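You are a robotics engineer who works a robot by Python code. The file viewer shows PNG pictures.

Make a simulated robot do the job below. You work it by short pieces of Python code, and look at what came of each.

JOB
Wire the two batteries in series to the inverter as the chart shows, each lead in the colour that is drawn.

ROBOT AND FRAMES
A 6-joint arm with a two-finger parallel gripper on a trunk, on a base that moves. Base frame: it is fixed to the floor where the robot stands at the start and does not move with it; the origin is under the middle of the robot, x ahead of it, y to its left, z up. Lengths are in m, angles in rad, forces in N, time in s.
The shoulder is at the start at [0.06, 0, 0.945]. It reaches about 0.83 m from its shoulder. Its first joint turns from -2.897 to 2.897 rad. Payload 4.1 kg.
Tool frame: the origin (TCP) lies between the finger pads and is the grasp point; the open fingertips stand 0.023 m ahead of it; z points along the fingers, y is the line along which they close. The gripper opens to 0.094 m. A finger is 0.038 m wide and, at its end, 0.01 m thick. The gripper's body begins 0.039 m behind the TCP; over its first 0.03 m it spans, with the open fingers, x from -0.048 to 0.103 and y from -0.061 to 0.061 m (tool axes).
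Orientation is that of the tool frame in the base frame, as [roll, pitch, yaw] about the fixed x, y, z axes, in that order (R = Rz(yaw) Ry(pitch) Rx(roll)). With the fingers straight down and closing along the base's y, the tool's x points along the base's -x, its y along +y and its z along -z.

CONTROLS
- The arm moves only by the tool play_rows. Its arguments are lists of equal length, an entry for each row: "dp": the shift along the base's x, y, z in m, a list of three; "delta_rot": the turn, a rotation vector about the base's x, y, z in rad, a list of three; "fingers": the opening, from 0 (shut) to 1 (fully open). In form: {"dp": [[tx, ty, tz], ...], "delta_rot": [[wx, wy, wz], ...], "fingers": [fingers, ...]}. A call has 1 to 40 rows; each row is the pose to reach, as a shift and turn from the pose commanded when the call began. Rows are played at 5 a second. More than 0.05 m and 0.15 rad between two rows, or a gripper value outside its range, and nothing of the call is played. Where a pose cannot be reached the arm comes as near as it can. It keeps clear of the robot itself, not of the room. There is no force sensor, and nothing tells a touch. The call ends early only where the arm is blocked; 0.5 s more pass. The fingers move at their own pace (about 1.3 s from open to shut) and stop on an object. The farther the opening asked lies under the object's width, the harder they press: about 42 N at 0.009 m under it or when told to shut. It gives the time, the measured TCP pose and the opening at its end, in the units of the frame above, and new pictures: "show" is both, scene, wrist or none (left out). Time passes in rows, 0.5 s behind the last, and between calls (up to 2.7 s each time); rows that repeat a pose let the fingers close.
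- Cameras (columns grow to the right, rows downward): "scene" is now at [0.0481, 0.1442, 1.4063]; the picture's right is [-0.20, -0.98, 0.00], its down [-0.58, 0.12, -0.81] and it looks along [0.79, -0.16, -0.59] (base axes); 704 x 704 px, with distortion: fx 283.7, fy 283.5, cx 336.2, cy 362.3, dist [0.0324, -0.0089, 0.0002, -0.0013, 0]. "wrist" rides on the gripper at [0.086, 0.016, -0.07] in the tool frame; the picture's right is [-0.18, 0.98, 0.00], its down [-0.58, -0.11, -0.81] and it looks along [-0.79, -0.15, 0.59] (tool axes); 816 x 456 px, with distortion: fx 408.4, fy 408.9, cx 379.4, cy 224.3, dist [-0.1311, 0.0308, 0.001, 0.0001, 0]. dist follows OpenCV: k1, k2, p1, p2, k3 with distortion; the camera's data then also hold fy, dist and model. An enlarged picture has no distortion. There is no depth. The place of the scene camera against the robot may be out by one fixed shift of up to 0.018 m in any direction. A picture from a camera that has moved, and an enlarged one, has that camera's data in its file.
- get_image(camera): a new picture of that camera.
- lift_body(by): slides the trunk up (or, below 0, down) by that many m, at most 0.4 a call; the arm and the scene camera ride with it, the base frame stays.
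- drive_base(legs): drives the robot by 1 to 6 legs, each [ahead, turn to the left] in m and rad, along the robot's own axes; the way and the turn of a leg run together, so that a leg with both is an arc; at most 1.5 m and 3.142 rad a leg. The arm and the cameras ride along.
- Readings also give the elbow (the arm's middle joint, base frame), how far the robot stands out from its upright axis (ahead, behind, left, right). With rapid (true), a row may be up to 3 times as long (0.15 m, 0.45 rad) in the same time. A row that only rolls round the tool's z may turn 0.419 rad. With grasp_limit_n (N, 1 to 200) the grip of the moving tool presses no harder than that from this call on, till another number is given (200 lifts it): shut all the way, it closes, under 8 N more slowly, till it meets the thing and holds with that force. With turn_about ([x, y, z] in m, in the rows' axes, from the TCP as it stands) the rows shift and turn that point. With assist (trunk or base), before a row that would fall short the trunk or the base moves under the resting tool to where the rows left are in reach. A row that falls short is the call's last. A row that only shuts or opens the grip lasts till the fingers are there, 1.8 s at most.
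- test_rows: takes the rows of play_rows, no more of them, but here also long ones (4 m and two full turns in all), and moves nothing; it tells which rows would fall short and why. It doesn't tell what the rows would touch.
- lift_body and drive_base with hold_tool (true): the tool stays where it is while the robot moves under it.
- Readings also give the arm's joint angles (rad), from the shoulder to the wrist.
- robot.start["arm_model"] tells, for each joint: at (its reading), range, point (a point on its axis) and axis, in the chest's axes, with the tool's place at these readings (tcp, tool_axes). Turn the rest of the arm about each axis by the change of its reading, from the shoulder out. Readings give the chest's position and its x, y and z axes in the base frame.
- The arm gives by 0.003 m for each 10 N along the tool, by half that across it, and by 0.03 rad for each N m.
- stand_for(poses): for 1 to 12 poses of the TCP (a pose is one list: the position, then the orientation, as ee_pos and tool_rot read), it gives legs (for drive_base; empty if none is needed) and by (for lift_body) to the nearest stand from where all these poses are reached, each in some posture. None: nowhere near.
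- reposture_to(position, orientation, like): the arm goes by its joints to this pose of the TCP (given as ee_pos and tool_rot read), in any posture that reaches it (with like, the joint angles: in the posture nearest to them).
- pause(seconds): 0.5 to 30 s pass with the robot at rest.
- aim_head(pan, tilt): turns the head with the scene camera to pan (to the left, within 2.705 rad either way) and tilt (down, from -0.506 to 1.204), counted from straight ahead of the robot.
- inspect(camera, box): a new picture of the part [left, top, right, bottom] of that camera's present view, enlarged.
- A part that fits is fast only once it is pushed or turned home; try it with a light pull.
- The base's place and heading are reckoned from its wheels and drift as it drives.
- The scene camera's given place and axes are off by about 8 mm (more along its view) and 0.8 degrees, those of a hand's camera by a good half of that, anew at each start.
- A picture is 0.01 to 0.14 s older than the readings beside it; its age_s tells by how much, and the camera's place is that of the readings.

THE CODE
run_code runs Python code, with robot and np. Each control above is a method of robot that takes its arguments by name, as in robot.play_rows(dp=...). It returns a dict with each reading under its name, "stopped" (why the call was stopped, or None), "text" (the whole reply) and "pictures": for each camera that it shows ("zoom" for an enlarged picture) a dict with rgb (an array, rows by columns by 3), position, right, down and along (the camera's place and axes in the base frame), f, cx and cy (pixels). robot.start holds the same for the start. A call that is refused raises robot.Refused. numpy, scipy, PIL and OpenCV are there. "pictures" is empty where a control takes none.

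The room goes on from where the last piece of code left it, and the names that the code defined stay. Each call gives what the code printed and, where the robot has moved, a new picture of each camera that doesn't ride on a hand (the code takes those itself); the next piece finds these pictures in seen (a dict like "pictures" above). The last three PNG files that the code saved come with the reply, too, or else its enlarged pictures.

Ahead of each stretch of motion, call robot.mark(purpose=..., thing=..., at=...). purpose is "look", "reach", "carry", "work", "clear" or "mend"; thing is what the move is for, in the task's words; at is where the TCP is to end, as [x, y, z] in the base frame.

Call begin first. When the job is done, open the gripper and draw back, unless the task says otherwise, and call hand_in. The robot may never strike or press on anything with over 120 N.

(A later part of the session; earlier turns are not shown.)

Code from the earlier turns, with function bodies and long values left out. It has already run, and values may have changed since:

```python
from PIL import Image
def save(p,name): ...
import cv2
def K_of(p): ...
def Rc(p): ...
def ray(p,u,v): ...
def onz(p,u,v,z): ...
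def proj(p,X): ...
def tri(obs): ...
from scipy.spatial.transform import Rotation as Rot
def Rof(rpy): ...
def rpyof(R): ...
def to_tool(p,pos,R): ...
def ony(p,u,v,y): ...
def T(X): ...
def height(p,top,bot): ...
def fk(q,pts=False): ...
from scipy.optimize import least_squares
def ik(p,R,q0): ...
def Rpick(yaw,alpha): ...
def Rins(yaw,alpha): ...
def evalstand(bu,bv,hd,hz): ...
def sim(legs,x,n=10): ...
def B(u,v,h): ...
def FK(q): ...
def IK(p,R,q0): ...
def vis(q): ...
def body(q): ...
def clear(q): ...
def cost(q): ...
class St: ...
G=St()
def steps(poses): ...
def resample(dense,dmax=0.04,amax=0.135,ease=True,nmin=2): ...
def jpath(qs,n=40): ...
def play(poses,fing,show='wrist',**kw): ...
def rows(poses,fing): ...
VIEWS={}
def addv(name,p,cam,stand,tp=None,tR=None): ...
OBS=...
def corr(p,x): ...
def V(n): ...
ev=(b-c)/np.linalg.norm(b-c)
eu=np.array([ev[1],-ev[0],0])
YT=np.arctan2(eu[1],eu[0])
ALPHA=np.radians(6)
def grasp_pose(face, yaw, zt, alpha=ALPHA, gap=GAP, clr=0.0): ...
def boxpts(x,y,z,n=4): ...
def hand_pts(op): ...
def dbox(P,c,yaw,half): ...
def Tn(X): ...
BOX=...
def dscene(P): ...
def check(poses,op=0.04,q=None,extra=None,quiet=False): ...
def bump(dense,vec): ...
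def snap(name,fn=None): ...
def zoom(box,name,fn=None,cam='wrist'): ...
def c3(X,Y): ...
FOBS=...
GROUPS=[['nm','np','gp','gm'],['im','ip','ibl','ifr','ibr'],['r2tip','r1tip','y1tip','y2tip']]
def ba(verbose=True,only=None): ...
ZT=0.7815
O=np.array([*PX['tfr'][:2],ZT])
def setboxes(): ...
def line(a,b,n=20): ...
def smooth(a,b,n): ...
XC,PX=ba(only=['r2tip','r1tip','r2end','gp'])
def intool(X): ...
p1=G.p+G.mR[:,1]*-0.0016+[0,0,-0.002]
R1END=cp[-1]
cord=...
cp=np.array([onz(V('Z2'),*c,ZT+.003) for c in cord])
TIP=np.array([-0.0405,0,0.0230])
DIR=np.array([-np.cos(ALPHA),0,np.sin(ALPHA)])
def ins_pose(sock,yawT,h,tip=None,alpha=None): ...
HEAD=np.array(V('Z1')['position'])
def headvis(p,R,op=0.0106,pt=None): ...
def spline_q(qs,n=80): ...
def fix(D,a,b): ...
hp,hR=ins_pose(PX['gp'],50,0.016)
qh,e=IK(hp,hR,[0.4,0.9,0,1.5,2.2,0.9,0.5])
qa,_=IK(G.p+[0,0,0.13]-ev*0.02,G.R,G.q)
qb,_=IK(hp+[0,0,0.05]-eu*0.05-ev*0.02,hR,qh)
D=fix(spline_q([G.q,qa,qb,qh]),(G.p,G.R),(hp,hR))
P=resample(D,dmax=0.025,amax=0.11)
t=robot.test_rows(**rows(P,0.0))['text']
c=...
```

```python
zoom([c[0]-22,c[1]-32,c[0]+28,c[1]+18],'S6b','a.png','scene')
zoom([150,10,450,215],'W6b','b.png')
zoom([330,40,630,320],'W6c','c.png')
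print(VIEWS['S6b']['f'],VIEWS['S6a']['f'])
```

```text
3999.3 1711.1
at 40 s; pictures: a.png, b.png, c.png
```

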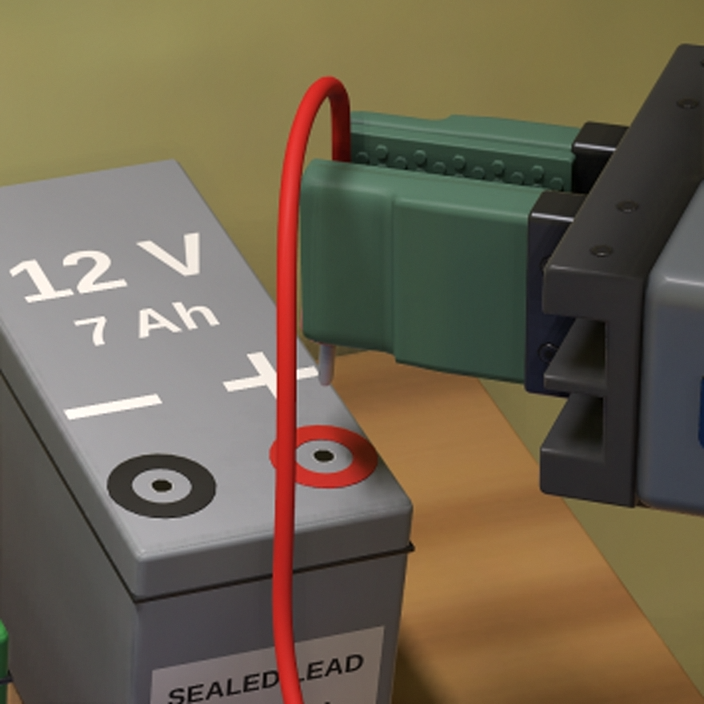

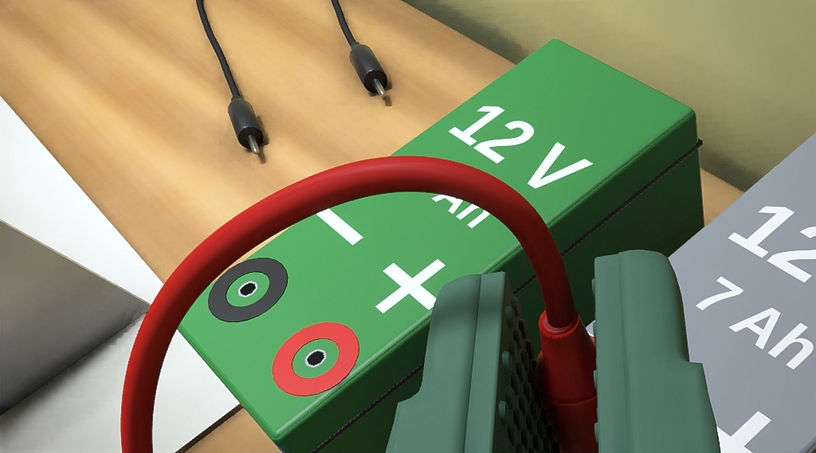

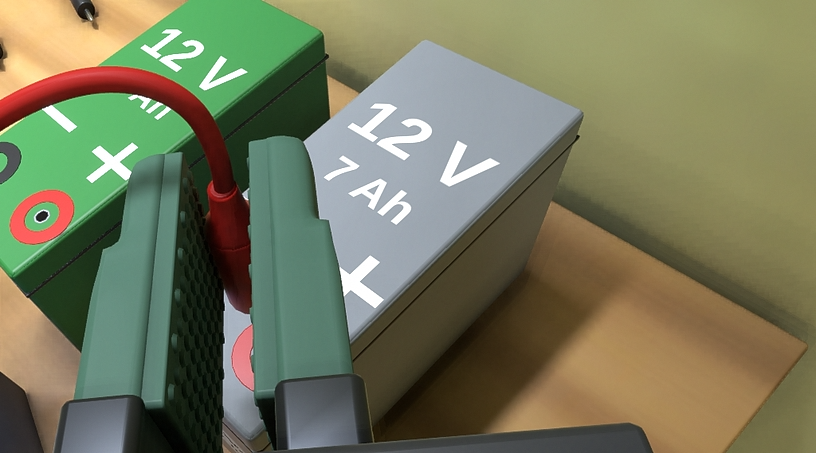

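```python
OBS['nm'].append(('W6b',248,289));OBS['np'].append(('W6b',315.5,358))
OBS['gp'].append(('S6b',323.5,456));OBS['gm'].append(('S6b',162,485.5))
OBS['gx']=[('W6a',565,196),('Z1',418,158),('W2',608,96),('S6b',270,376)]
OBS['nx']=[('W6b',410,287),('W2b',260,107),('Z1',254,208)]
OBS['b1tip']=[('W6b',382.5,93),('W2a',609,183)];OBS['b2tip']=[('W6b',256.5,151),('W2a',556,360)]
OBS['tbr'].append(('W6c',808,346))
GROUPS[0]+=['gx','nx'];GROUPS[2]+=['b1tip','b2tip']
FOBS['b1'].append(('S6b',-1,0,601,251));FOBS['b2']+=[('S6b',-1,0,627,207),('S6b',1,0,688,103)]
XC,PX=ba()
def ring_pts(name,color,center,rad=0.017):
    p=V(name);im=p['rgb'].astype(float)
    return p
def rect(name,center,half=0.02,n=400):
    p=V(name);g=np.linspace(-half,half,n);U,W=np.meshgrid(-g,-g,indexing='ij')
    X=center+U[...,None]*eu+W[...,None]*ev;uv=proj(p,X.reshape(-1,3)).reshape(n,n,2).astype('float32')
    return cv2.remap(np.asarray(p['rgb']),uv[...,0],uv[...,1],cv2.INTER_LINEAR)
def ringviz(items,fn):
    ims=[]
    for name,cen in items:
        im=np.ascontiguousarray(rect(name,cen));
        for r_ in (20,120): cv2.circle(im,(200,200),r_,(255,255,0),1)
        ims.append(im)
    Image.fromarray(np.concatenate(ims,1)).save(fn)
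ringviz([('W6a',PX['gp']),('W6b',PX['np']),('S6b',PX['gp']),('W2b',PX['gp'])],'a.png')
```

```text
cost 111.9 x [-0.0005 -0.0064 -0.0021 -0.0005  0.009   0.002  -0.0015  0.0106 -0.0102
  0.0152 -0.0077 -0.0177  0.002   0.006   0.0014] sd [0.0002 0.0007 0.0007 0.0016 0.0014 0.0017 0.0028 0.0027 0.0019 0.0033
 0.0034 0.0026 0.0016 0.0015 0.0029]
{'tip': array([0.0187, 0.0011, 0.0223]), 'step': array([0.019 , 0.0134, 0.0004]), 'co': array([ 0.0202,  0.0149, -0.028 ]), 'ci': array([ 0.0198,  0.0042, -0.0278]), 'far': array([-0.0173,  0.0007,  0.0215]), 'b1': array([ 0.0261,  0.0396, -0.0494]), 'b2': array([ 0.0261,  0.0218, -0.0494])}
nm [0.3673 0.2478 0.0934] sd [0.7 0.9 1. ] [('Zb', [-0.3, -0.8]), ('Z1', [-0.1, 0.4]), ('W2b', [-0.1, 1.3]), ('W6b', [0.9, -0.3])]
np [0.3678 0.2099 0.0934] sd [0.7 0.8 1. ] [('Zb', [-0.8, -0.2]), ('Z1', [0.4, 0.5]), ('W2b', [-0.0, 1.6]), ('W6b', [1.1, -0.7])]
gp [0.3889 0.111  0.0933] sd [0.9 0.6 1.1] [('Zb', [-0.7, -1.0]), ('Z1', [-0.5, -0.1]), ('W2b', [0.9, 0.6]), ('S6b', [-2.7, -0.4])]
gm [0.3874 0.1488 0.0933] sd [1.7 1.1 1.1] [('Zb', [0.0, -0.8]), ('Z1', [0.3, -0.1]), ('S6b', [-0.4, 1.3])]
im [0.182  0.2236 0.0678] sd [1.7 1.1 1.2] [('Zb', [0.4, 0.4]), ('Z1', [-0.4, -0.1])]
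ip [0.1668 0.1695 0.0678] sd [1.5 0.8 1.1] [('Zb', [-0.2, 0.3]), ('Z1', [-0.2, 0.3]), ('W1', [-0.1, 0.2])]
ibl [0.314  0.2249 0.0677] sd [0.8 0.8 1.1] [('Zb', [2.7, -1.1]), ('Z1', [-0.2, 1.8]), ('W2b', [-0.8, -0.3])]
ifr0 [0.1333 0.1399 0.0024] sd [2.1 0.9 2.2] [('Zb', [-0.9, 0.9]), ('Z1', [0.6, -0.9]), ('W1', [-0.0, -0.0])]
foot [0.3496 0.3128 0.0003] sd [1.2 1.4 2. ] [('Zc', [-0.1, -0.1]), ('W2b', [0.0, 0.0])]
chbr [0.1573 0.3124 0.0003] sd [2.  0.9 1.9] [('Zc', [-0.7, 0.4]), ('Z2', [0.4, -0.6]), ('W1', [-0.0, -0.1])]
chtr [0.3075 0.3132 0.2653] sd [5.4 1.8 2.9] [('Zc', [0.0, -0.0]), ('Z1', [-0.0, 0.0])]
r2tip [0.0345 0.0388 0.0041] sd [0.4 0.7 0.8] [('Zd', [0.1, 0.7]), ('Z2', [-0.2, -0.5]), ('W1', [-0.8, 0.3]), ('W0', [0.3, -0.0]), ('W3a', [-3.2, -1.9]), ('W4a', [2.5, 1.2])]
r1tip [0.1052 0.0474 0.004 ] sd [0.5 0.8 0.8] [('Zd', [1.1, 0.3]), ('Z2', [-0.6, -1.6]), ('W1', [0.2, -0.4]), ('W0', [0.1, 0.3]), ('W3a', [-2.9, -0.0]), ('W4a', [1.9, 0.2])]
y1tip [0.1162 0.4334 0.0043] sd [1.4 1.  1. ] [('Zd', [-1.1, -0.1]), ('Z2', [0.1, 0.9]), ('W1', [-0.4, 0.2])]
y2tip [0.0468 0.4311 0.0041] sd [1.6 1.2 1. ] [('Zd', [0.4, -0.8]), ('Z2', [-0.1, 0.5])]
tfr [-0.0004 -0.0005 -0.0021] sd [0.7 0.9 1.2] [('Zd', [0.5, -1.1]), ('W1', [-1.0, 3.7]), ('W3a', [-2.7, -3.5])]
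tbr [ 0.5575  0.0024 -0.0033] sd [3.2 1.4 3.8] [('Zd', [0.0, -0.7]), ('Z1', [-0.6, 0.5]), ('W6c', [0.1, 0.1])]
ifr [0.1359 0.1407 0.0677] sd [1.4 0.8 1.1] [('Zb', [-0.3, 2.9]), ('Z1', [0.7, -1.3]), ('W1', [0.3, 0.4])]
ibr [0.28   0.1005 0.0678] sd [1.9 1.  1.2] [('Zb', [0.9, -0.4]), ('Z1', [-0.1, -0.2]), ('W1', [0.2, -0.3])]
r2end [0.0217 0.0898 0.0043] sd [0.4 0.6 0.9] [('W3a', [-2.8, 0.3]), ('W4a', [5.5, 1.1]), ('W1', [-0.1, -1.0]), ('Z2', [-0.8, 1.6])]
gx [0.4213 0.1106 0.093 ] sd [1.  0.7 1.1] [('W6a', [-5.5, -0.7]), ('Z1', [0.4, -1.1]), ('W2', [1.7, -1.8]), ('S6b', [2.6, 0.3])]
nx [0.3994 0.2101 0.0933] sd [0.8 0.9 1. ] [('W6b', [0.8, -1.2]), ('W2b', [0.4, 1.6]), ('Z1', [0.1, 0.6])]
b1tip [0.4928 0.4264 0.0042] sd [1.3 1.8 1. ] [('W6b', [-0.1, 0.2]), ('W2a', [-0.1, -0.3])]
b2tip [0.4258 0.4466 0.0041] sd [1.1 2.  1. ] [('W6b', [-0.2, -0.5]), ('W2a', [0.7, 0.3])]
at 40 s; pictures: a.png
```

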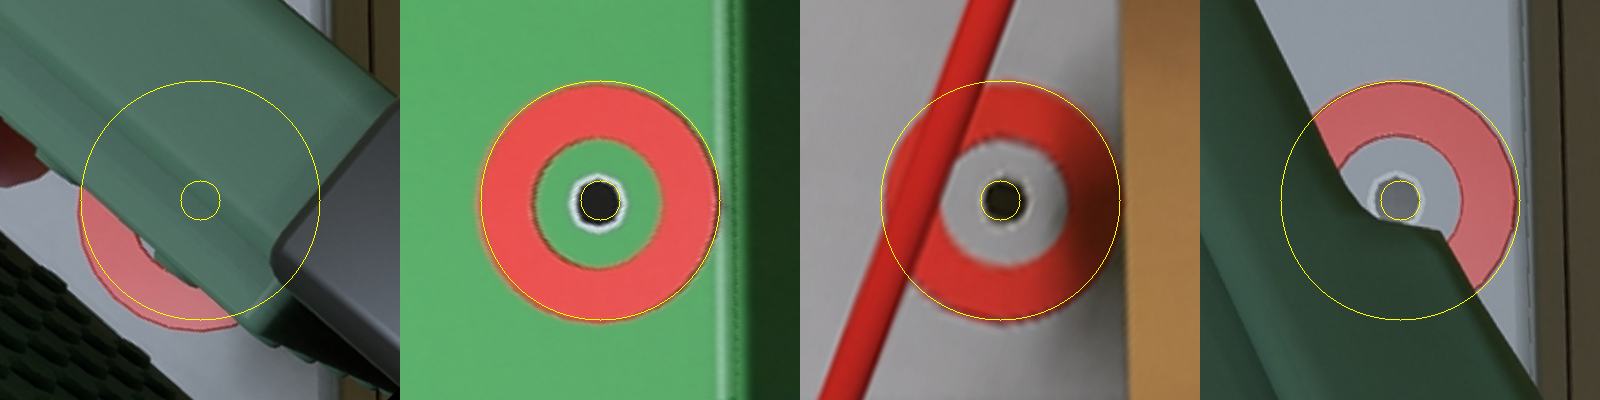

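```python
def onplane(p,u,v,P0,n):
    o,d=ray(p,u,v);return o+d*((P0-o)@n)/(d@n)
def fitring(name,uvs,z,r=0.012,c0=None):
    X=np.array([onz(V(name),u,v,z) for u,v in uvs])[:,:2]
    s=least_squares(lambda c:np.linalg.norm(X-c,axis=1)-r,c0[:2]);return np.r_[s.x,z],np.abs(s.fun).max()
Sw,e=fitring('W6a',[(396,262),(380,276),(370,295),(366,315),(371,337),(383,353),(398,365)],PX['gp'][2],c0=PX['gp']);print('wrist',T(Sw),e)
Sh=onz(V('S6b'),323.5,456,PX['gp'][2]);print('head',T(Sh))
uv=proj(V('W6a'),Sw)[0];S,e=tri([(V('W6a'),*uv),(V('S6b'),323.5,456)]);print('tri',T(S),e)
tipw=onplane(V('S6b'),326,384,G.mp,G.mR[:,1]);top=onplane(V('S6b'),327.5,345,G.mp,G.mR[:,1])
print('tip tool',intool(tipw),'pin top',intool(top),'T',T(tipw))
for n,X in dict(w=Sw,h=Sh,t=S).items():
    dlt=X-tipw;hz=G.mR[:,2]*[1,1,0];hz/=np.linalg.norm(hz);print(n,'along',round(dlt@hz*1000,2),'lat',round(dlt@G.mR[:,1]*1000,2),'dz',round(dlt[2]*1000,2))
print('end',intool(onplane(V('W6a'),351,52,G.mp,G.mR[:,1])))
print(proj(V('W6a'),[G.mp+G.mR@(TIP-DIR*s) for s in(0,0.013,0.041,0.052)]))
print(proj(V('S6b'),[G.mp+G.mR@(TIP-DIR*s) for s in(0,0.013,0.041,0.052)]))
```

```text
wrist [0.3877 0.1111 0.0933] 0.00015501558588252445
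head [0.3886 0.1105 0.0933]
tri [0.3877 0.1109 0.0939] [7.606731151179919e-05, 7.606731151153532e-05]
tip tool [-0.0387  0.      0.0226] pin top [-0.0289  0.      0.0221] T [0.3881 0.1118 0.1127]
w along -0.74 lat 0.23 dz -19.4
h along -0.63 lat 1.23 dz -19.4
t along -0.96 lat 0.3 dz -18.76
end [0.0118 0.     0.019 ]
[[414.6035 260.0414]
 [402.4244 221.9136]
 [368.8411 116.7784]
 [351.8448  63.5698]]
[[324.1263 390.7247]
 [329.0995 339.8139]
 [340.1778 226.4041]
 [344.6731 180.3853]]
at 40 s; pictures: none, as the robot has not moved
```

```python
TIP=np.array([-0.0390,0,0.0226]);SOCK=S.copy();SOCK[2]-=0.0003
def goto_meas(p,R,n,fing=0.0,**kw):
    # aim so that the measured pose becomes (p,R), keeping the present command-to-reading offset
    pc=p-(G.mp-G.p);Rcmd=(G.R@G.mR.T)@R
    return play(smooth((G.p,G.R),(pc,Rcmd),n),fing,show='none',**kw)
p,R=ins_pose(SOCK,50,0.003,alpha=np.radians(4))
robot.mark(purpose='work',thing='red plug into grey battery +',at=(p-[0,0,0.016]).tolist())
goto_meas(p,R,4)
zoom([c[0]-22,c[1]-32,c[0]+28,c[1]+18],'S7b','a.png','scene');zoom([250,130,530,320],'W7a','b.png')
print(T(G.mp+G.mR@TIP),T(SOCK),proj(V('S7b'),[G.mp+G.mR@TIP,SOCK]))
```

```text
t 40.6 stopped None T [0.3746 0.0947 0.1365] err mm [ 0.1 -0.2  0. ] rot [-0.002  0.003  0.001] open 0.0106 q [0.53 1.05 0.   1.03 1.58 1.39 1.05] chest [0.3814, 0.1592, 0.9448]
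[0.3873 0.1096 0.0959] [0.3877 0.1109 0.0936] [[330.0345 449.2433]
 [323.1505 457.7518]]
at 41 s; pictures: scene, a.png, b.png
```

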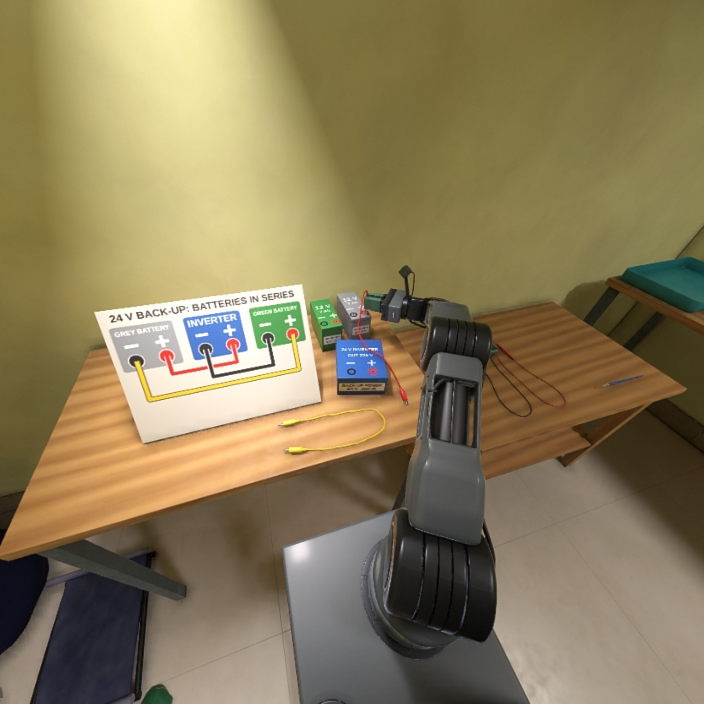

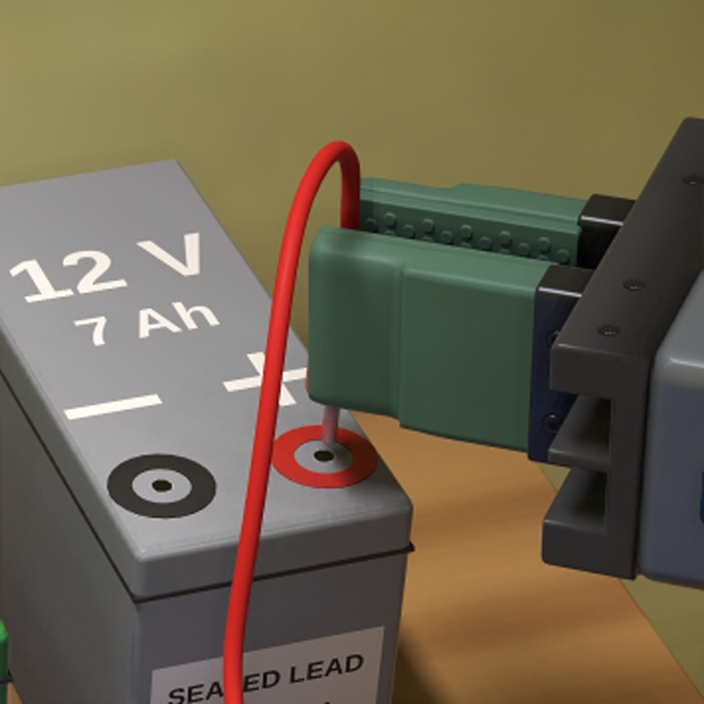

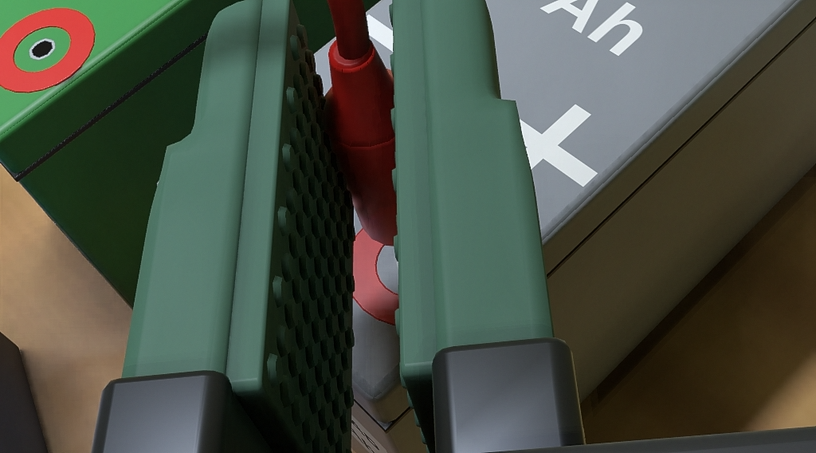

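```python
Sw,e=fitring('W7a',[(362,230),(353,262),(356,297),(370,315),(397,324)],SOCK[2],c0=SOCK);print('outer',T(Sw),e)
Sw2,e=fitring('W7a',[(383,247),(376,265),(380,282),(397,296)],SOCK[2],r=0.0065,c0=SOCK);print('inner',T(Sw2),e)
tipw=onplane(V('S7b'),329,446,G.mp,G.mR[:,1]);print(intool(tipw))
def rel(X,tipw):
    dlt=X-tipw;hz=G.mR[:,2]*[1,1,0];hz/=np.linalg.norm(hz);return np.round([dlt@hz*1000,dlt@G.mR[:,1]*1000,dlt[2]*1000],2)
print(rel(Sw,tipw),rel(Sw2,tipw),rel(onz(V('S7b'),323.5,456,SOCK[2]),tipw),rel(SOCK,G.mp+G.mR@TIP))
```

```text
outer [0.3891 0.1103 0.0936] 0.0005899776301258423
inner [0.3883 0.1107 0.0936] 2.8067432359126475e-05
[-0.0382 -0.      0.0229]
[ 1.33  0.91 -3.03] [ 1.15  0.07 -3.03] [ 1.08  0.11 -3.03] [ 1.22 -0.57 -2.25]
at 41 s; pictures: none, as the robot has not moved
```

```python
hz=G.mR[:,2]*[1,1,0];hz/=np.linalg.norm(hz)
p1=G.p+hz*0.0011
P=[(p1+[0,0,-d],G.R) for d in (0.0008,0.002,0.004,0.006,0.008)]
r=play(P,0.0,show='none')
zoom([c[0]-22,c[1]-32,c[0]+28,c[1]+18],'S8b','a.png','scene');zoom([250,130,530,320],'W8a','b.png')
print(T(G.mp+G.mR@TIP))
```

```text
t 42.3 stopped None T [0.3743 0.0938 0.1288] err mm [-1.2 -1.7  0.3] rot [ 0.005 -0.001 -0.003] open 0.0106 q [0.53 1.07 0.   1.04 1.59 1.39 1.04] chest [0.3808, 0.1595, 0.9448]
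[0.3871 0.109  0.0883]
at 43 s; pictures: scene, a.png, b.png
```

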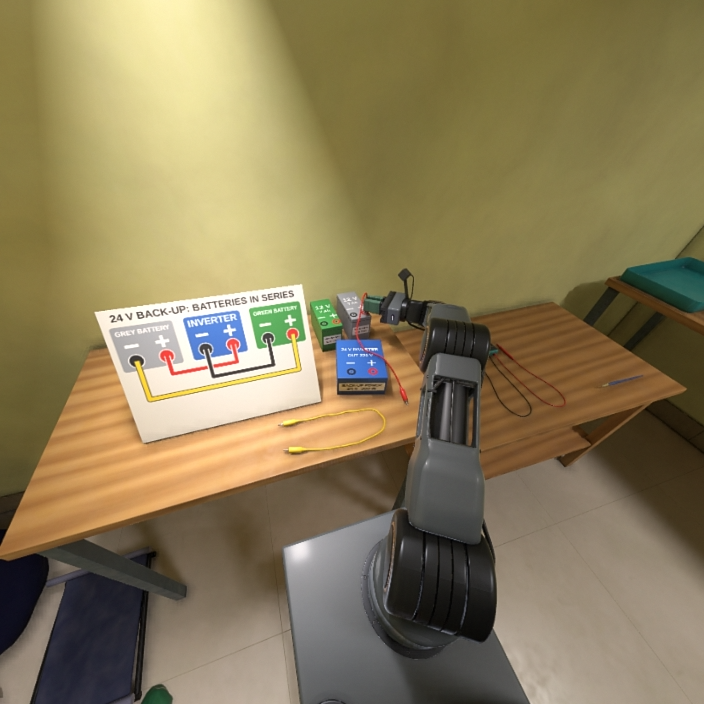

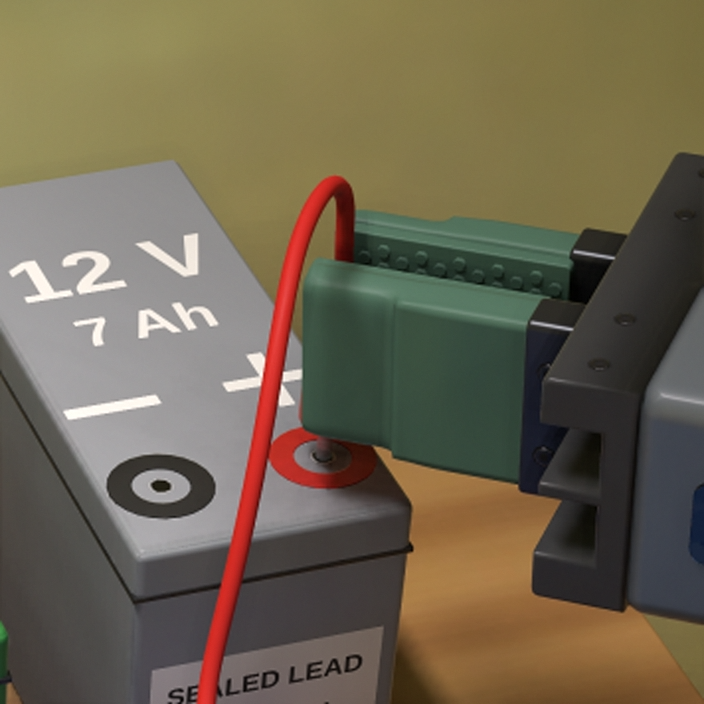

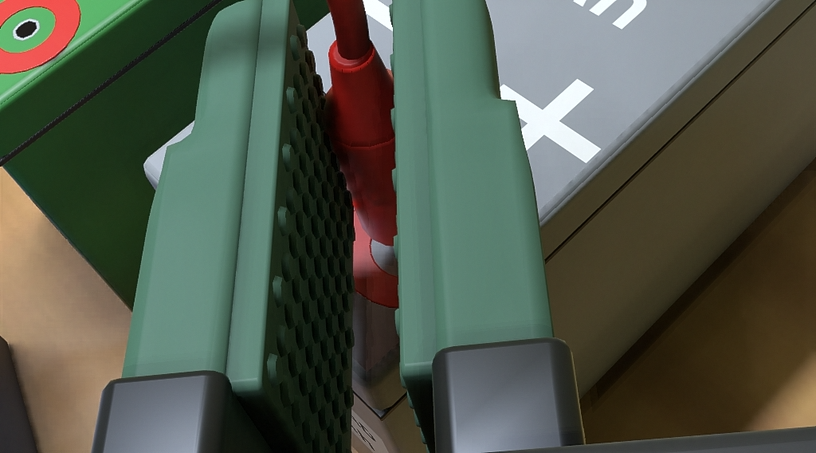

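```python
P=[(G.p+[0,0,-d],G.R) for d in (0.003,0.006,0.009,0.011)]
r=play(P,0.0,show='none')
zoom([c[0]-22,c[1]-32,c[0]+28,c[1]+18],'S9b','a.png','scene');zoom([250,130,530,320],'W9a','b.png')
print(T(G.mp+G.mR@TIP))
```

```text
t 43.8 stopped None T [0.3743 0.0964 0.1212] err mm [-0.7  0.8  3.7] rot [ 0.001 -0.006 -0.003] open 0.0106 q [0.53 1.08 0.   1.03 1.6  1.39 1.02] chest [0.3808, 0.1594, 0.9448]
[0.3873 0.1114 0.0808]
at 44 s; pictures: scene, a.png, b.png
```

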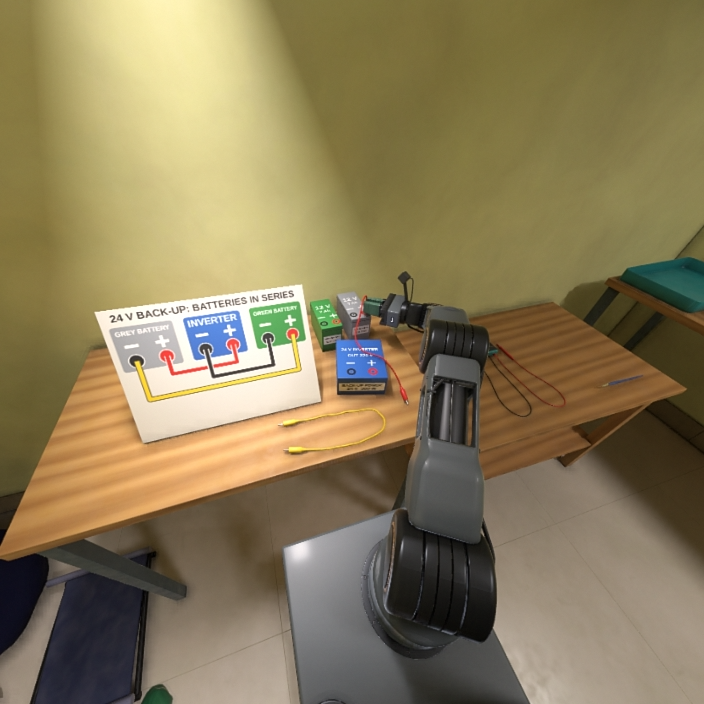

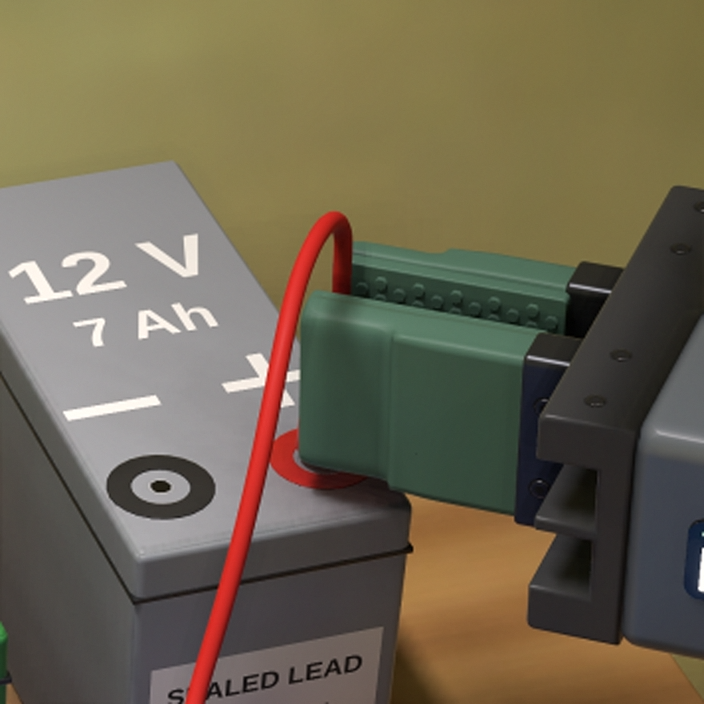

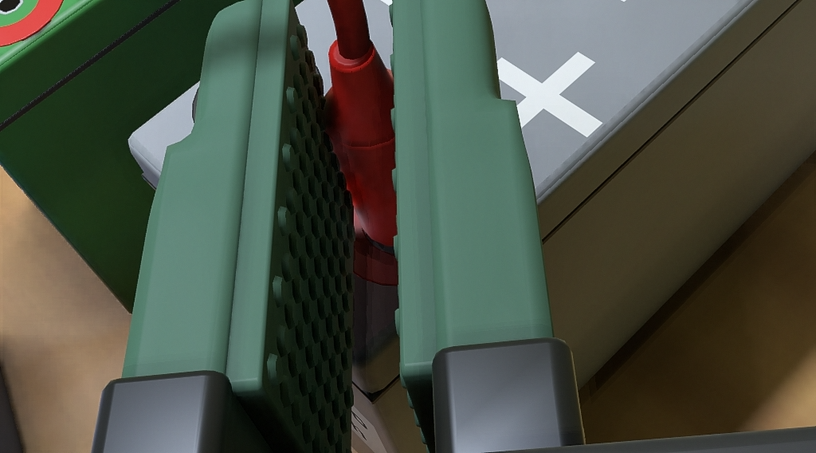

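```python
zoom([340,200,420,270],'W9c')
P=[(G.p+[0,0,-d],G.R) for d in (0.001,0.0022)]
r=play(P,0.0,show='none')
zoom([c[0]-22,c[1]-32,c[0]+28,c[1]+18],'S10b','a.png','scene');zoom([250,130,530,320],'W10a','b.png');zoom([340,200,420,270],'W10c')
Image.fromarray(np.concatenate([VIEWS['W9c']['rgb'],VIEWS['W10c']['rgb']],0)).point(lambda v:255*(v/255)**0.6).save('c.png')
print(T(G.mp+G.mR@TIP))
```

```text
t 44.5 stopped None T [0.3746 0.0944 0.1198] err mm [-0.8 -1.2  4.5] rot [ 0.001 -0.006 -0.003] open 0.0106 q [0.53 1.09 0.   1.03 1.6  1.4  1.02] chest [0.3807, 0.1594, 0.9448]
[0.3876 0.1094 0.0794]
at 45 s; pictures: scene, a.png, b.png, c.png
```

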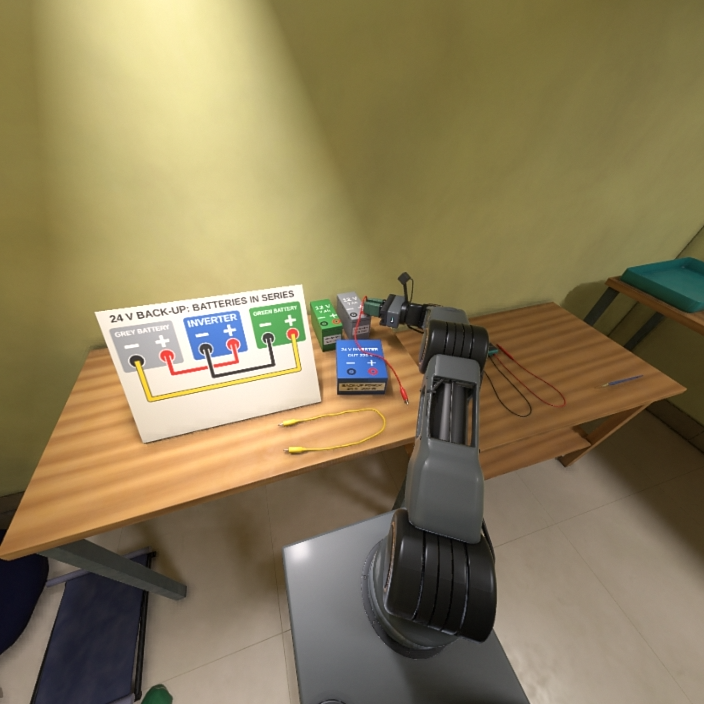

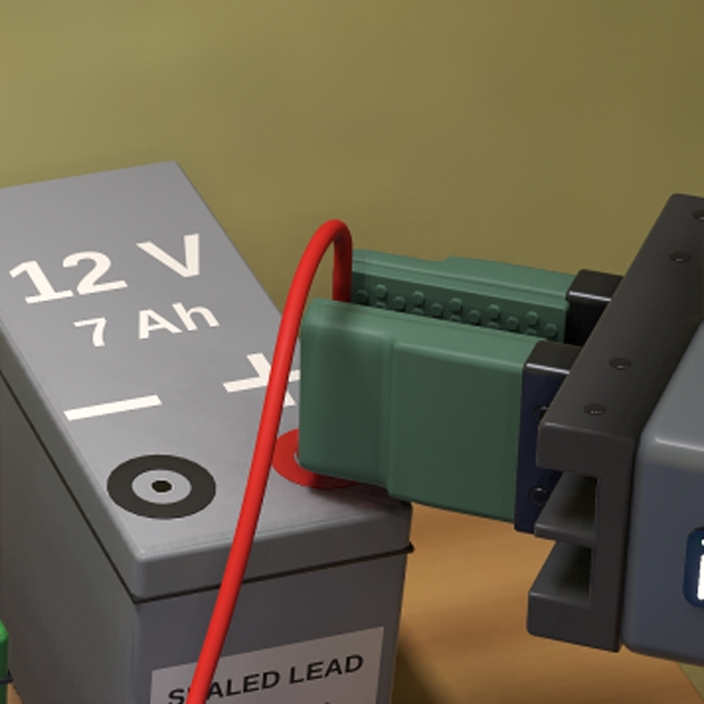

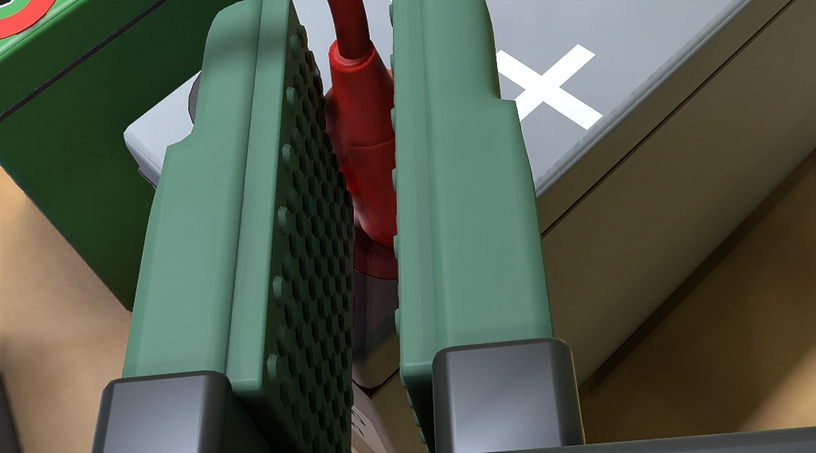

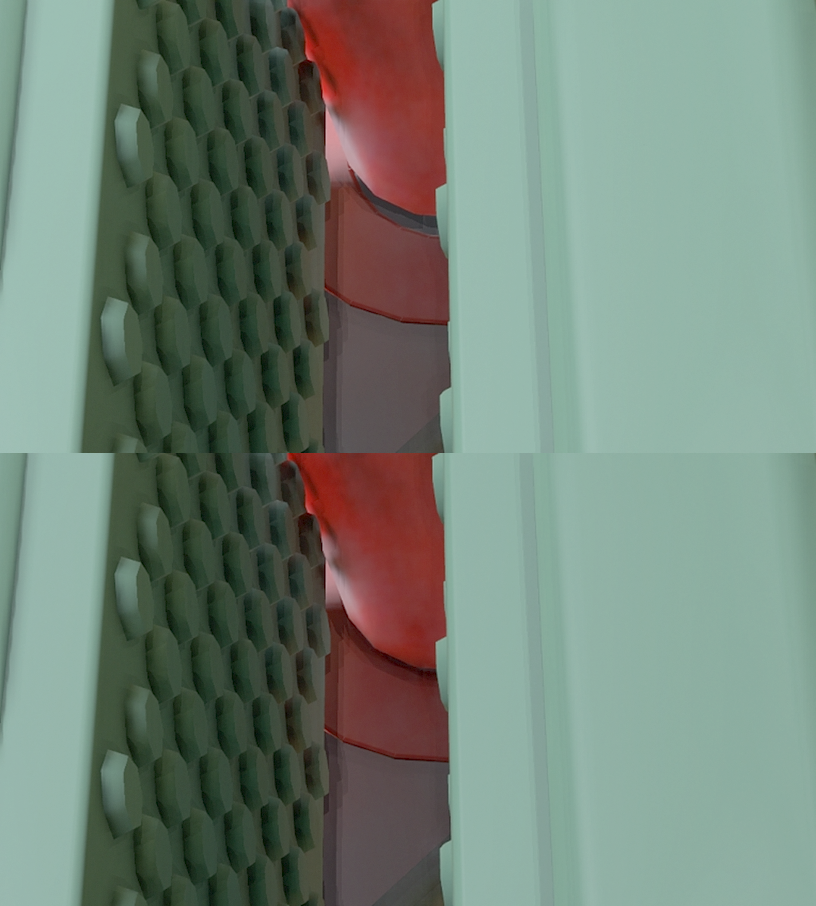

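```python
P=[(G.p+[0,0,-d],G.R) for d in (0.001,0.002)]
r=play(P,0.0,show='none')
zoom([c[0]-22,c[1]-32,c[0]+28,c[1]+18],'S11b','a.png','scene');zoom([250,130,530,320],'W11a','b.png');zoom([340,200,420,270],'W11c')
Image.fromarray(np.concatenate([VIEWS['W10c']['rgb'],VIEWS['W11c']['rgb']],0)).point(lambda v:255*(v/255)**0.6).save('c.png')
def shift(a,b,box,m=25):
    A=cv2.cvtColor(np.asarray(VIEWS[a]['rgb']),cv2.COLOR_RGB2GRAY).astype('float32');Bm=cv2.cvtColor(np.asarray(VIEWS[b]['rgb']),cv2.COLOR_RGB2GRAY).astype('float32')
    l,t,r_,b_=box;res=cv2.matchTemplate(Bm[t-m:b_+m,l-m:r_+m],A[t:b_,l:r_],cv2.TM_CCOEFF_NORMED);_,mx,_,(x,y)=cv2.minMaxLoc(res)
    def sub(a,b,c): return 0.5*(a-c)/(a-2*b+c)
    return round(float(x-m+sub(*res[y,x-1:x+2])),2),round(float(y-m+sub(*res[y-1:y+2,x])),2),round(mx,3)
print(shift('S9b','S10b',(360,250,600,420)),shift('S10b','S11b',(360,260,600,430)),shift('S10b','S11b',(60,380,220,520)),shift('S7b','S8b',(360,180,600,350),45),shift('S8b','S9b',(360,210,600,380),45))
```

```text
t 45.2 stopped None T [0.3745 0.0944 0.1197] err mm [-0.9 -1.2  6.4] rot [ 0.002 -0.01  -0.004] open 0.0106 q [0.53 1.09 0.   1.03 1.6  1.4  1.01] chest [0.3814, 0.1601, 0.9453]
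(-0.23, 7.83, 0.997) (-1.22, 1.94, 0.996) (-1.19, 0.49, 0.991) (-7.85, 33.45, 0.977) (-3.1, 33.72, 0.972)
at 45 s; pictures: scene, a.png, b.png, c.png
```

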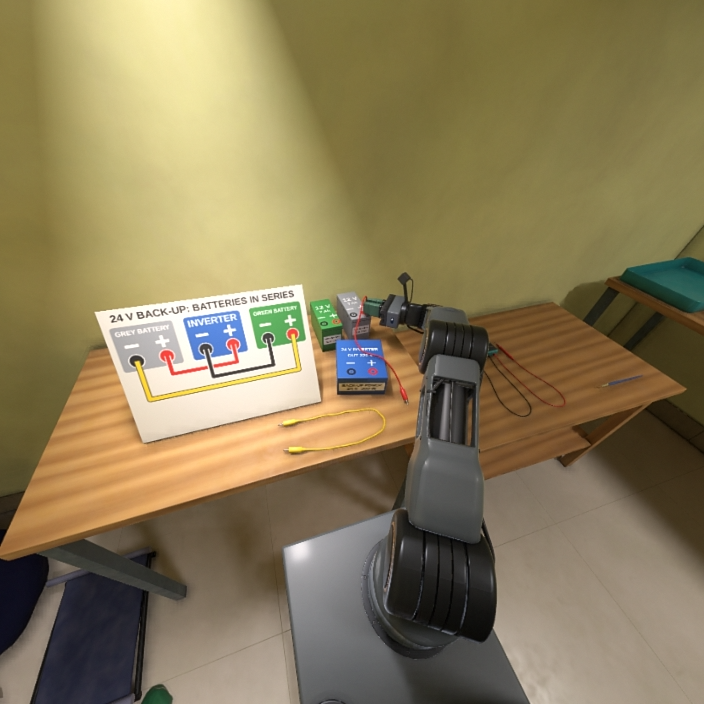

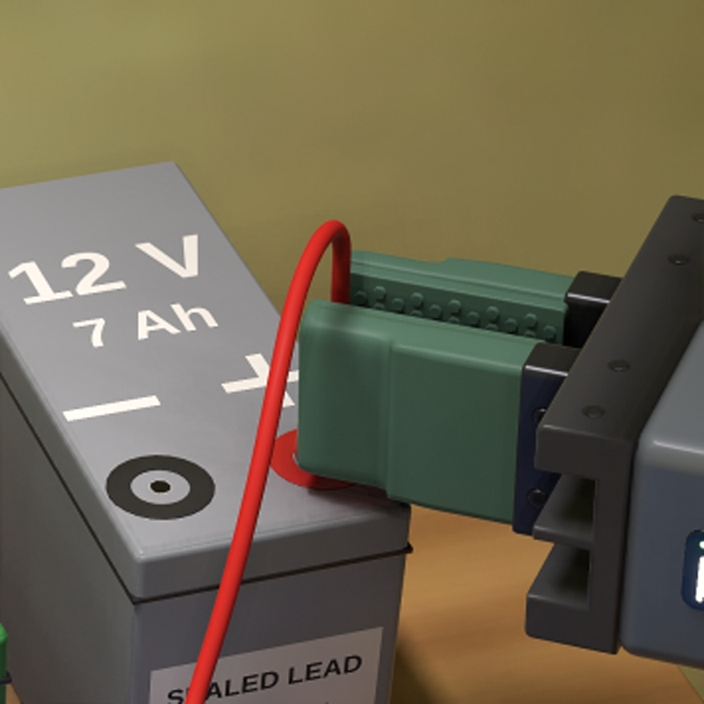

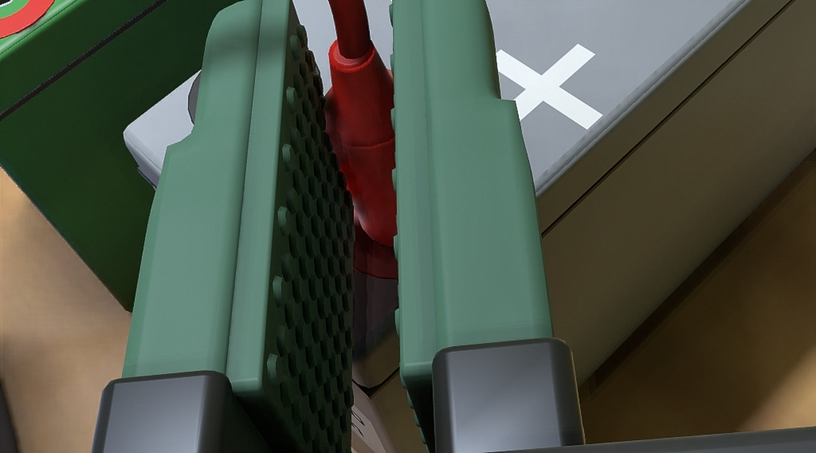

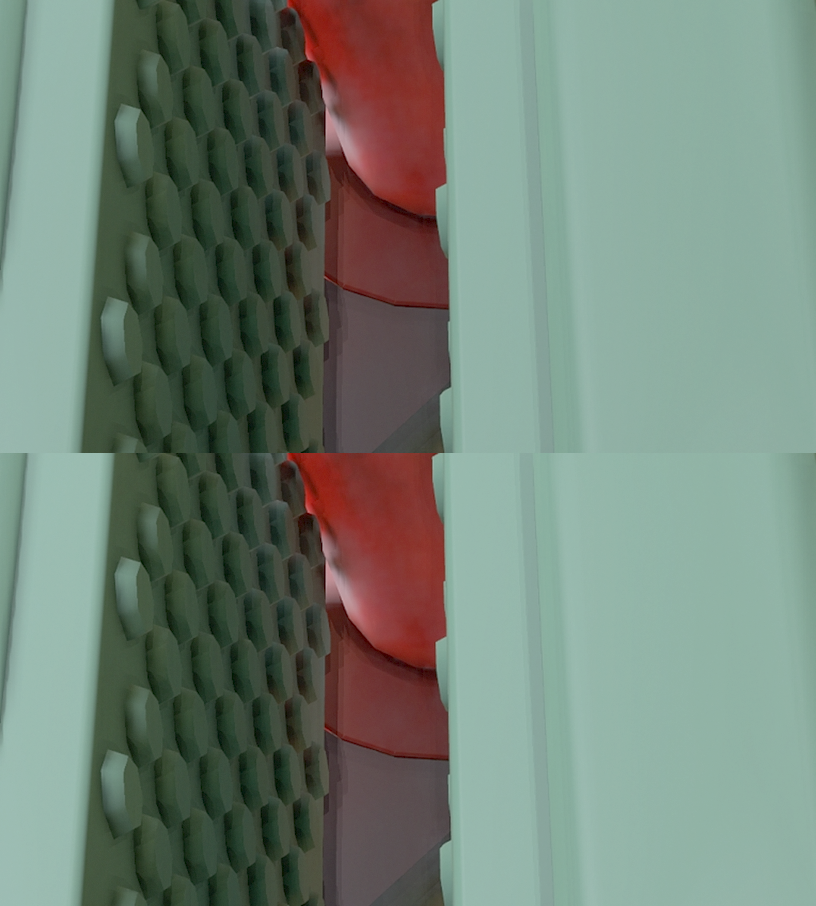

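```python
P=[(G.p+[0,0,d],G.R) for d in (0.003,0.006,0.0074)]
r=play(P,0.0,show='none')
zoom([c[0]-22,c[1]-32,c[0]+28,c[1]+18],'S12b',None,'scene');zoom([250,130,530,320],'W12a');zoom([340,200,420,270],'W12c')
Image.fromarray(np.concatenate([VIEWS['W11c']['rgb'],VIEWS['W12c']['rgb']],0)).point(lambda v:255*(v/255)**0.6).save('c.png')
print(shift('S11b','S12b',(360,260,600,430)),shift('S11b','S12b',(60,380,220,520)),shift('W11a','W12a',(525,40,620,135)))
zoom([335,310,440,420],'S12c','a.png','scene')
```

```text
t 45.9 stopped None T [0.3749 0.0945 0.1199] err mm [-0.5 -1.1 -0.8] rot [-0.001  0.002 -0.001] open 0.0106 q [0.53 1.08 0.   1.04 1.6  1.39 1.02] chest [0.3825, 0.1603, 0.9448]
(-0.19, -4.07, 0.987) (0.75, -1.79, 0.996) (-0.21, -0.83, 0.994)
at 46 s; pictures: scene, c.png, a.png
```

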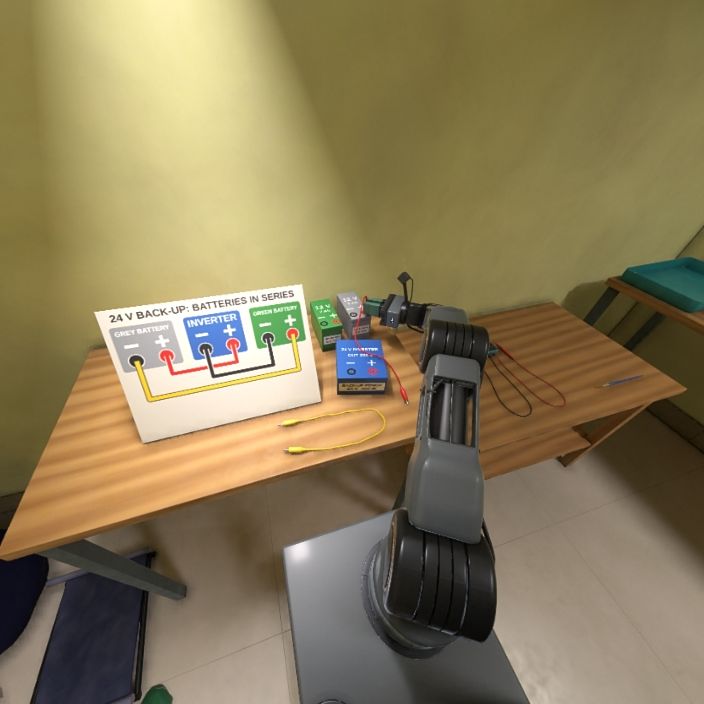

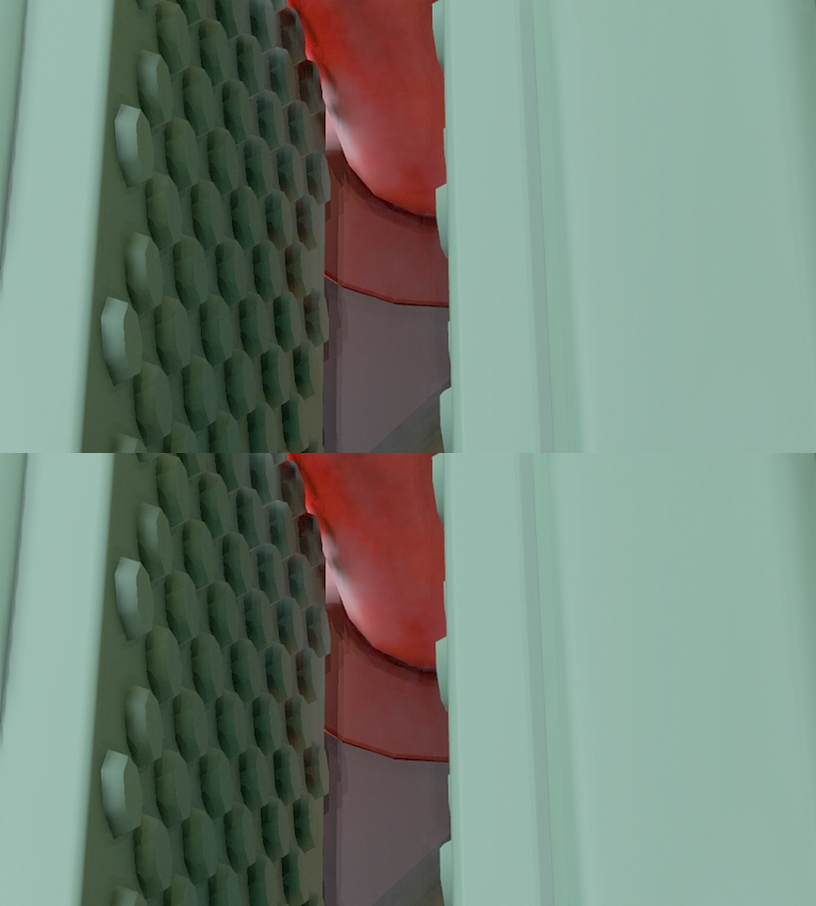

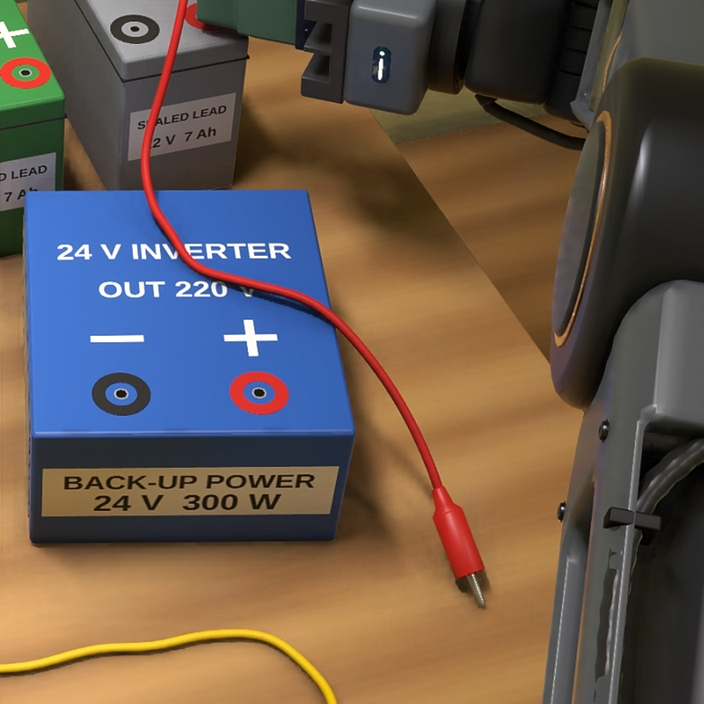

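```python
ZT=0.7790;O[2]=ZT;setboxes()
for k in('inv','green','grey'): print(BOX[k])
def dscene(P):
    D={k:dbox(P,np.array(c),y,np.array(h)) for k,(c,y,h) in BOX.items()}
    a=np.array([0.157,0.0]);d=np.array([0.1505,0.268]);s=np.clip((P[:,[0,2]]-a)@d/(d@d),0,1)
    D['chart']=np.hypot(np.linalg.norm(P[:,[0,2]]-a-s[:,None]*d,axis=1),np.maximum(0,np.maximum(0.311-P[:,1],P[:,1]-0.745)))
    D['table']=dbox(P,np.array([0.278,0.47,-0.015]),0,np.array([0.278,0.47,0.015]))
    return D
BOX['foot']=([0.253,0.528,0.0],0,[0.096,0.216,0.004]);BOX['wall']=([0.675,0.4,0.3],0,[0.1,2,1])
def plugbox(n): t=T(PX[n]);BOX['plug_'+n]=([t[0],t[1],t[2]+0.021],0,[0.007,0.007,0.021])
plugbox('gp')
zp=ZT+0.0068
ytip=onz(V('Z2'),28,428,zp);yend=onz(V('Z2'),107,411,zp);d=ytip-yend;d/=np.linalg.norm(d);yaw=np.arctan2(d[1],d[0]);print(T(ytip),T(yend),yaw-YT)
PIN=0.0143;ALPHA=np.radians(5)
gp_,gR=grasp_pose(ytip-d*PIN,yaw,ZT,alpha=ALPHA,gap=0.009)
hp=gp_+[0,0,0.045]-eu*0.004;qh,e=IK(hp,gR,[-0.3,0.3,0,2,0.1,0.7,-1.4]);print(qh,e)
hz=G.R[:,2]*[1,1,0];hz/=np.linalg.norm(hz)
pb=G.p-hz*0.035+[0,0,0.002];qb0,_=IK(pb,G.R,G.q)
qa,_=IK(pb-hz*0.04+[0,0,0.10],G.R,qb0);qb,_=IK(hp+[0,0,0.14]-eu*0.06,gR,qh)
D=line((G.p,G.R),(pb,G.R),10)[:-1]+fix(spline_q([qb0,qa,qb,qh]),(pb,G.R),(hp,gR))
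P=resample(D,dmax=0.035);check(P,op=0.032)
print(np.array([T(p) for p,R in P[::2]]).round(3))
print(robot.test_rows(**rows(P,0.3))['text'])
```

```text
([np.float64(0.22498429731830136), np.float64(0.18280169113129746), 0.035], -0.27, [0.0745, 0.0645, 0.035])
([np.float64(0.41854921799899797), np.float64(0.22887466258009895), 0.0475], 0, [0.0755, 0.0325, 0.0475])
([np.float64(0.43911621115217186), np.float64(0.12990784245210094), 0.0475], 0, [0.0755, 0.0325, 0.0475])
[0.1169 0.4333 0.0068] [0.1154 0.3806 0.0068] 1.5420763882198205
[-0.2933  0.2698  0.      2.0816  0.1199  0.7669 -1.3395] 1.5088114083820736e-10
rows 32 step [0.031 0.133] ikerr 0.0 maxdq [0.04 0.08 0.   0.04 0.06 0.07 0.09] qmin [-0.3   0.18  0.    1.04  0.12  0.77 -1.34] qmax [0.59 1.08 0.   2.08 1.59 1.45 1.02]
{('fing', 'chart'): (0, 13), ('hand', 'chart'): (6, 14), ('fing', 'grey'): (8, 0), ('fing', 'plug_gp'): (10, 0), ('hand', 'inv'): (29, 0), ('hand', 'plug_gp'): (43, 5), ('fing', 'table'): (45, 31), ('fing', 'foot'): (46, 31), ('hand', 'grey'): (47, 0)}
[[0.367 0.086 0.124]
 [0.347 0.082 0.155]
 [0.339 0.128 0.177]
 [0.326 0.173 0.186]
 [0.31  0.214 0.19 ]
 [0.291 0.249 0.191]
 [0.269 0.28  0.19 ]
 [0.246 0.306 0.186]
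 [0.223 0.328 0.182]
 [0.201 0.345 0.176]
 [0.179 0.358 0.169]
 [0.159 0.369 0.16 ]
 [0.141 0.377 0.15 ]
 [0.125 0.383 0.138]
 [0.113 0.388 0.119]
 [0.109 0.39  0.081]]
every row is in reach
at 46 s; pictures: scene
```

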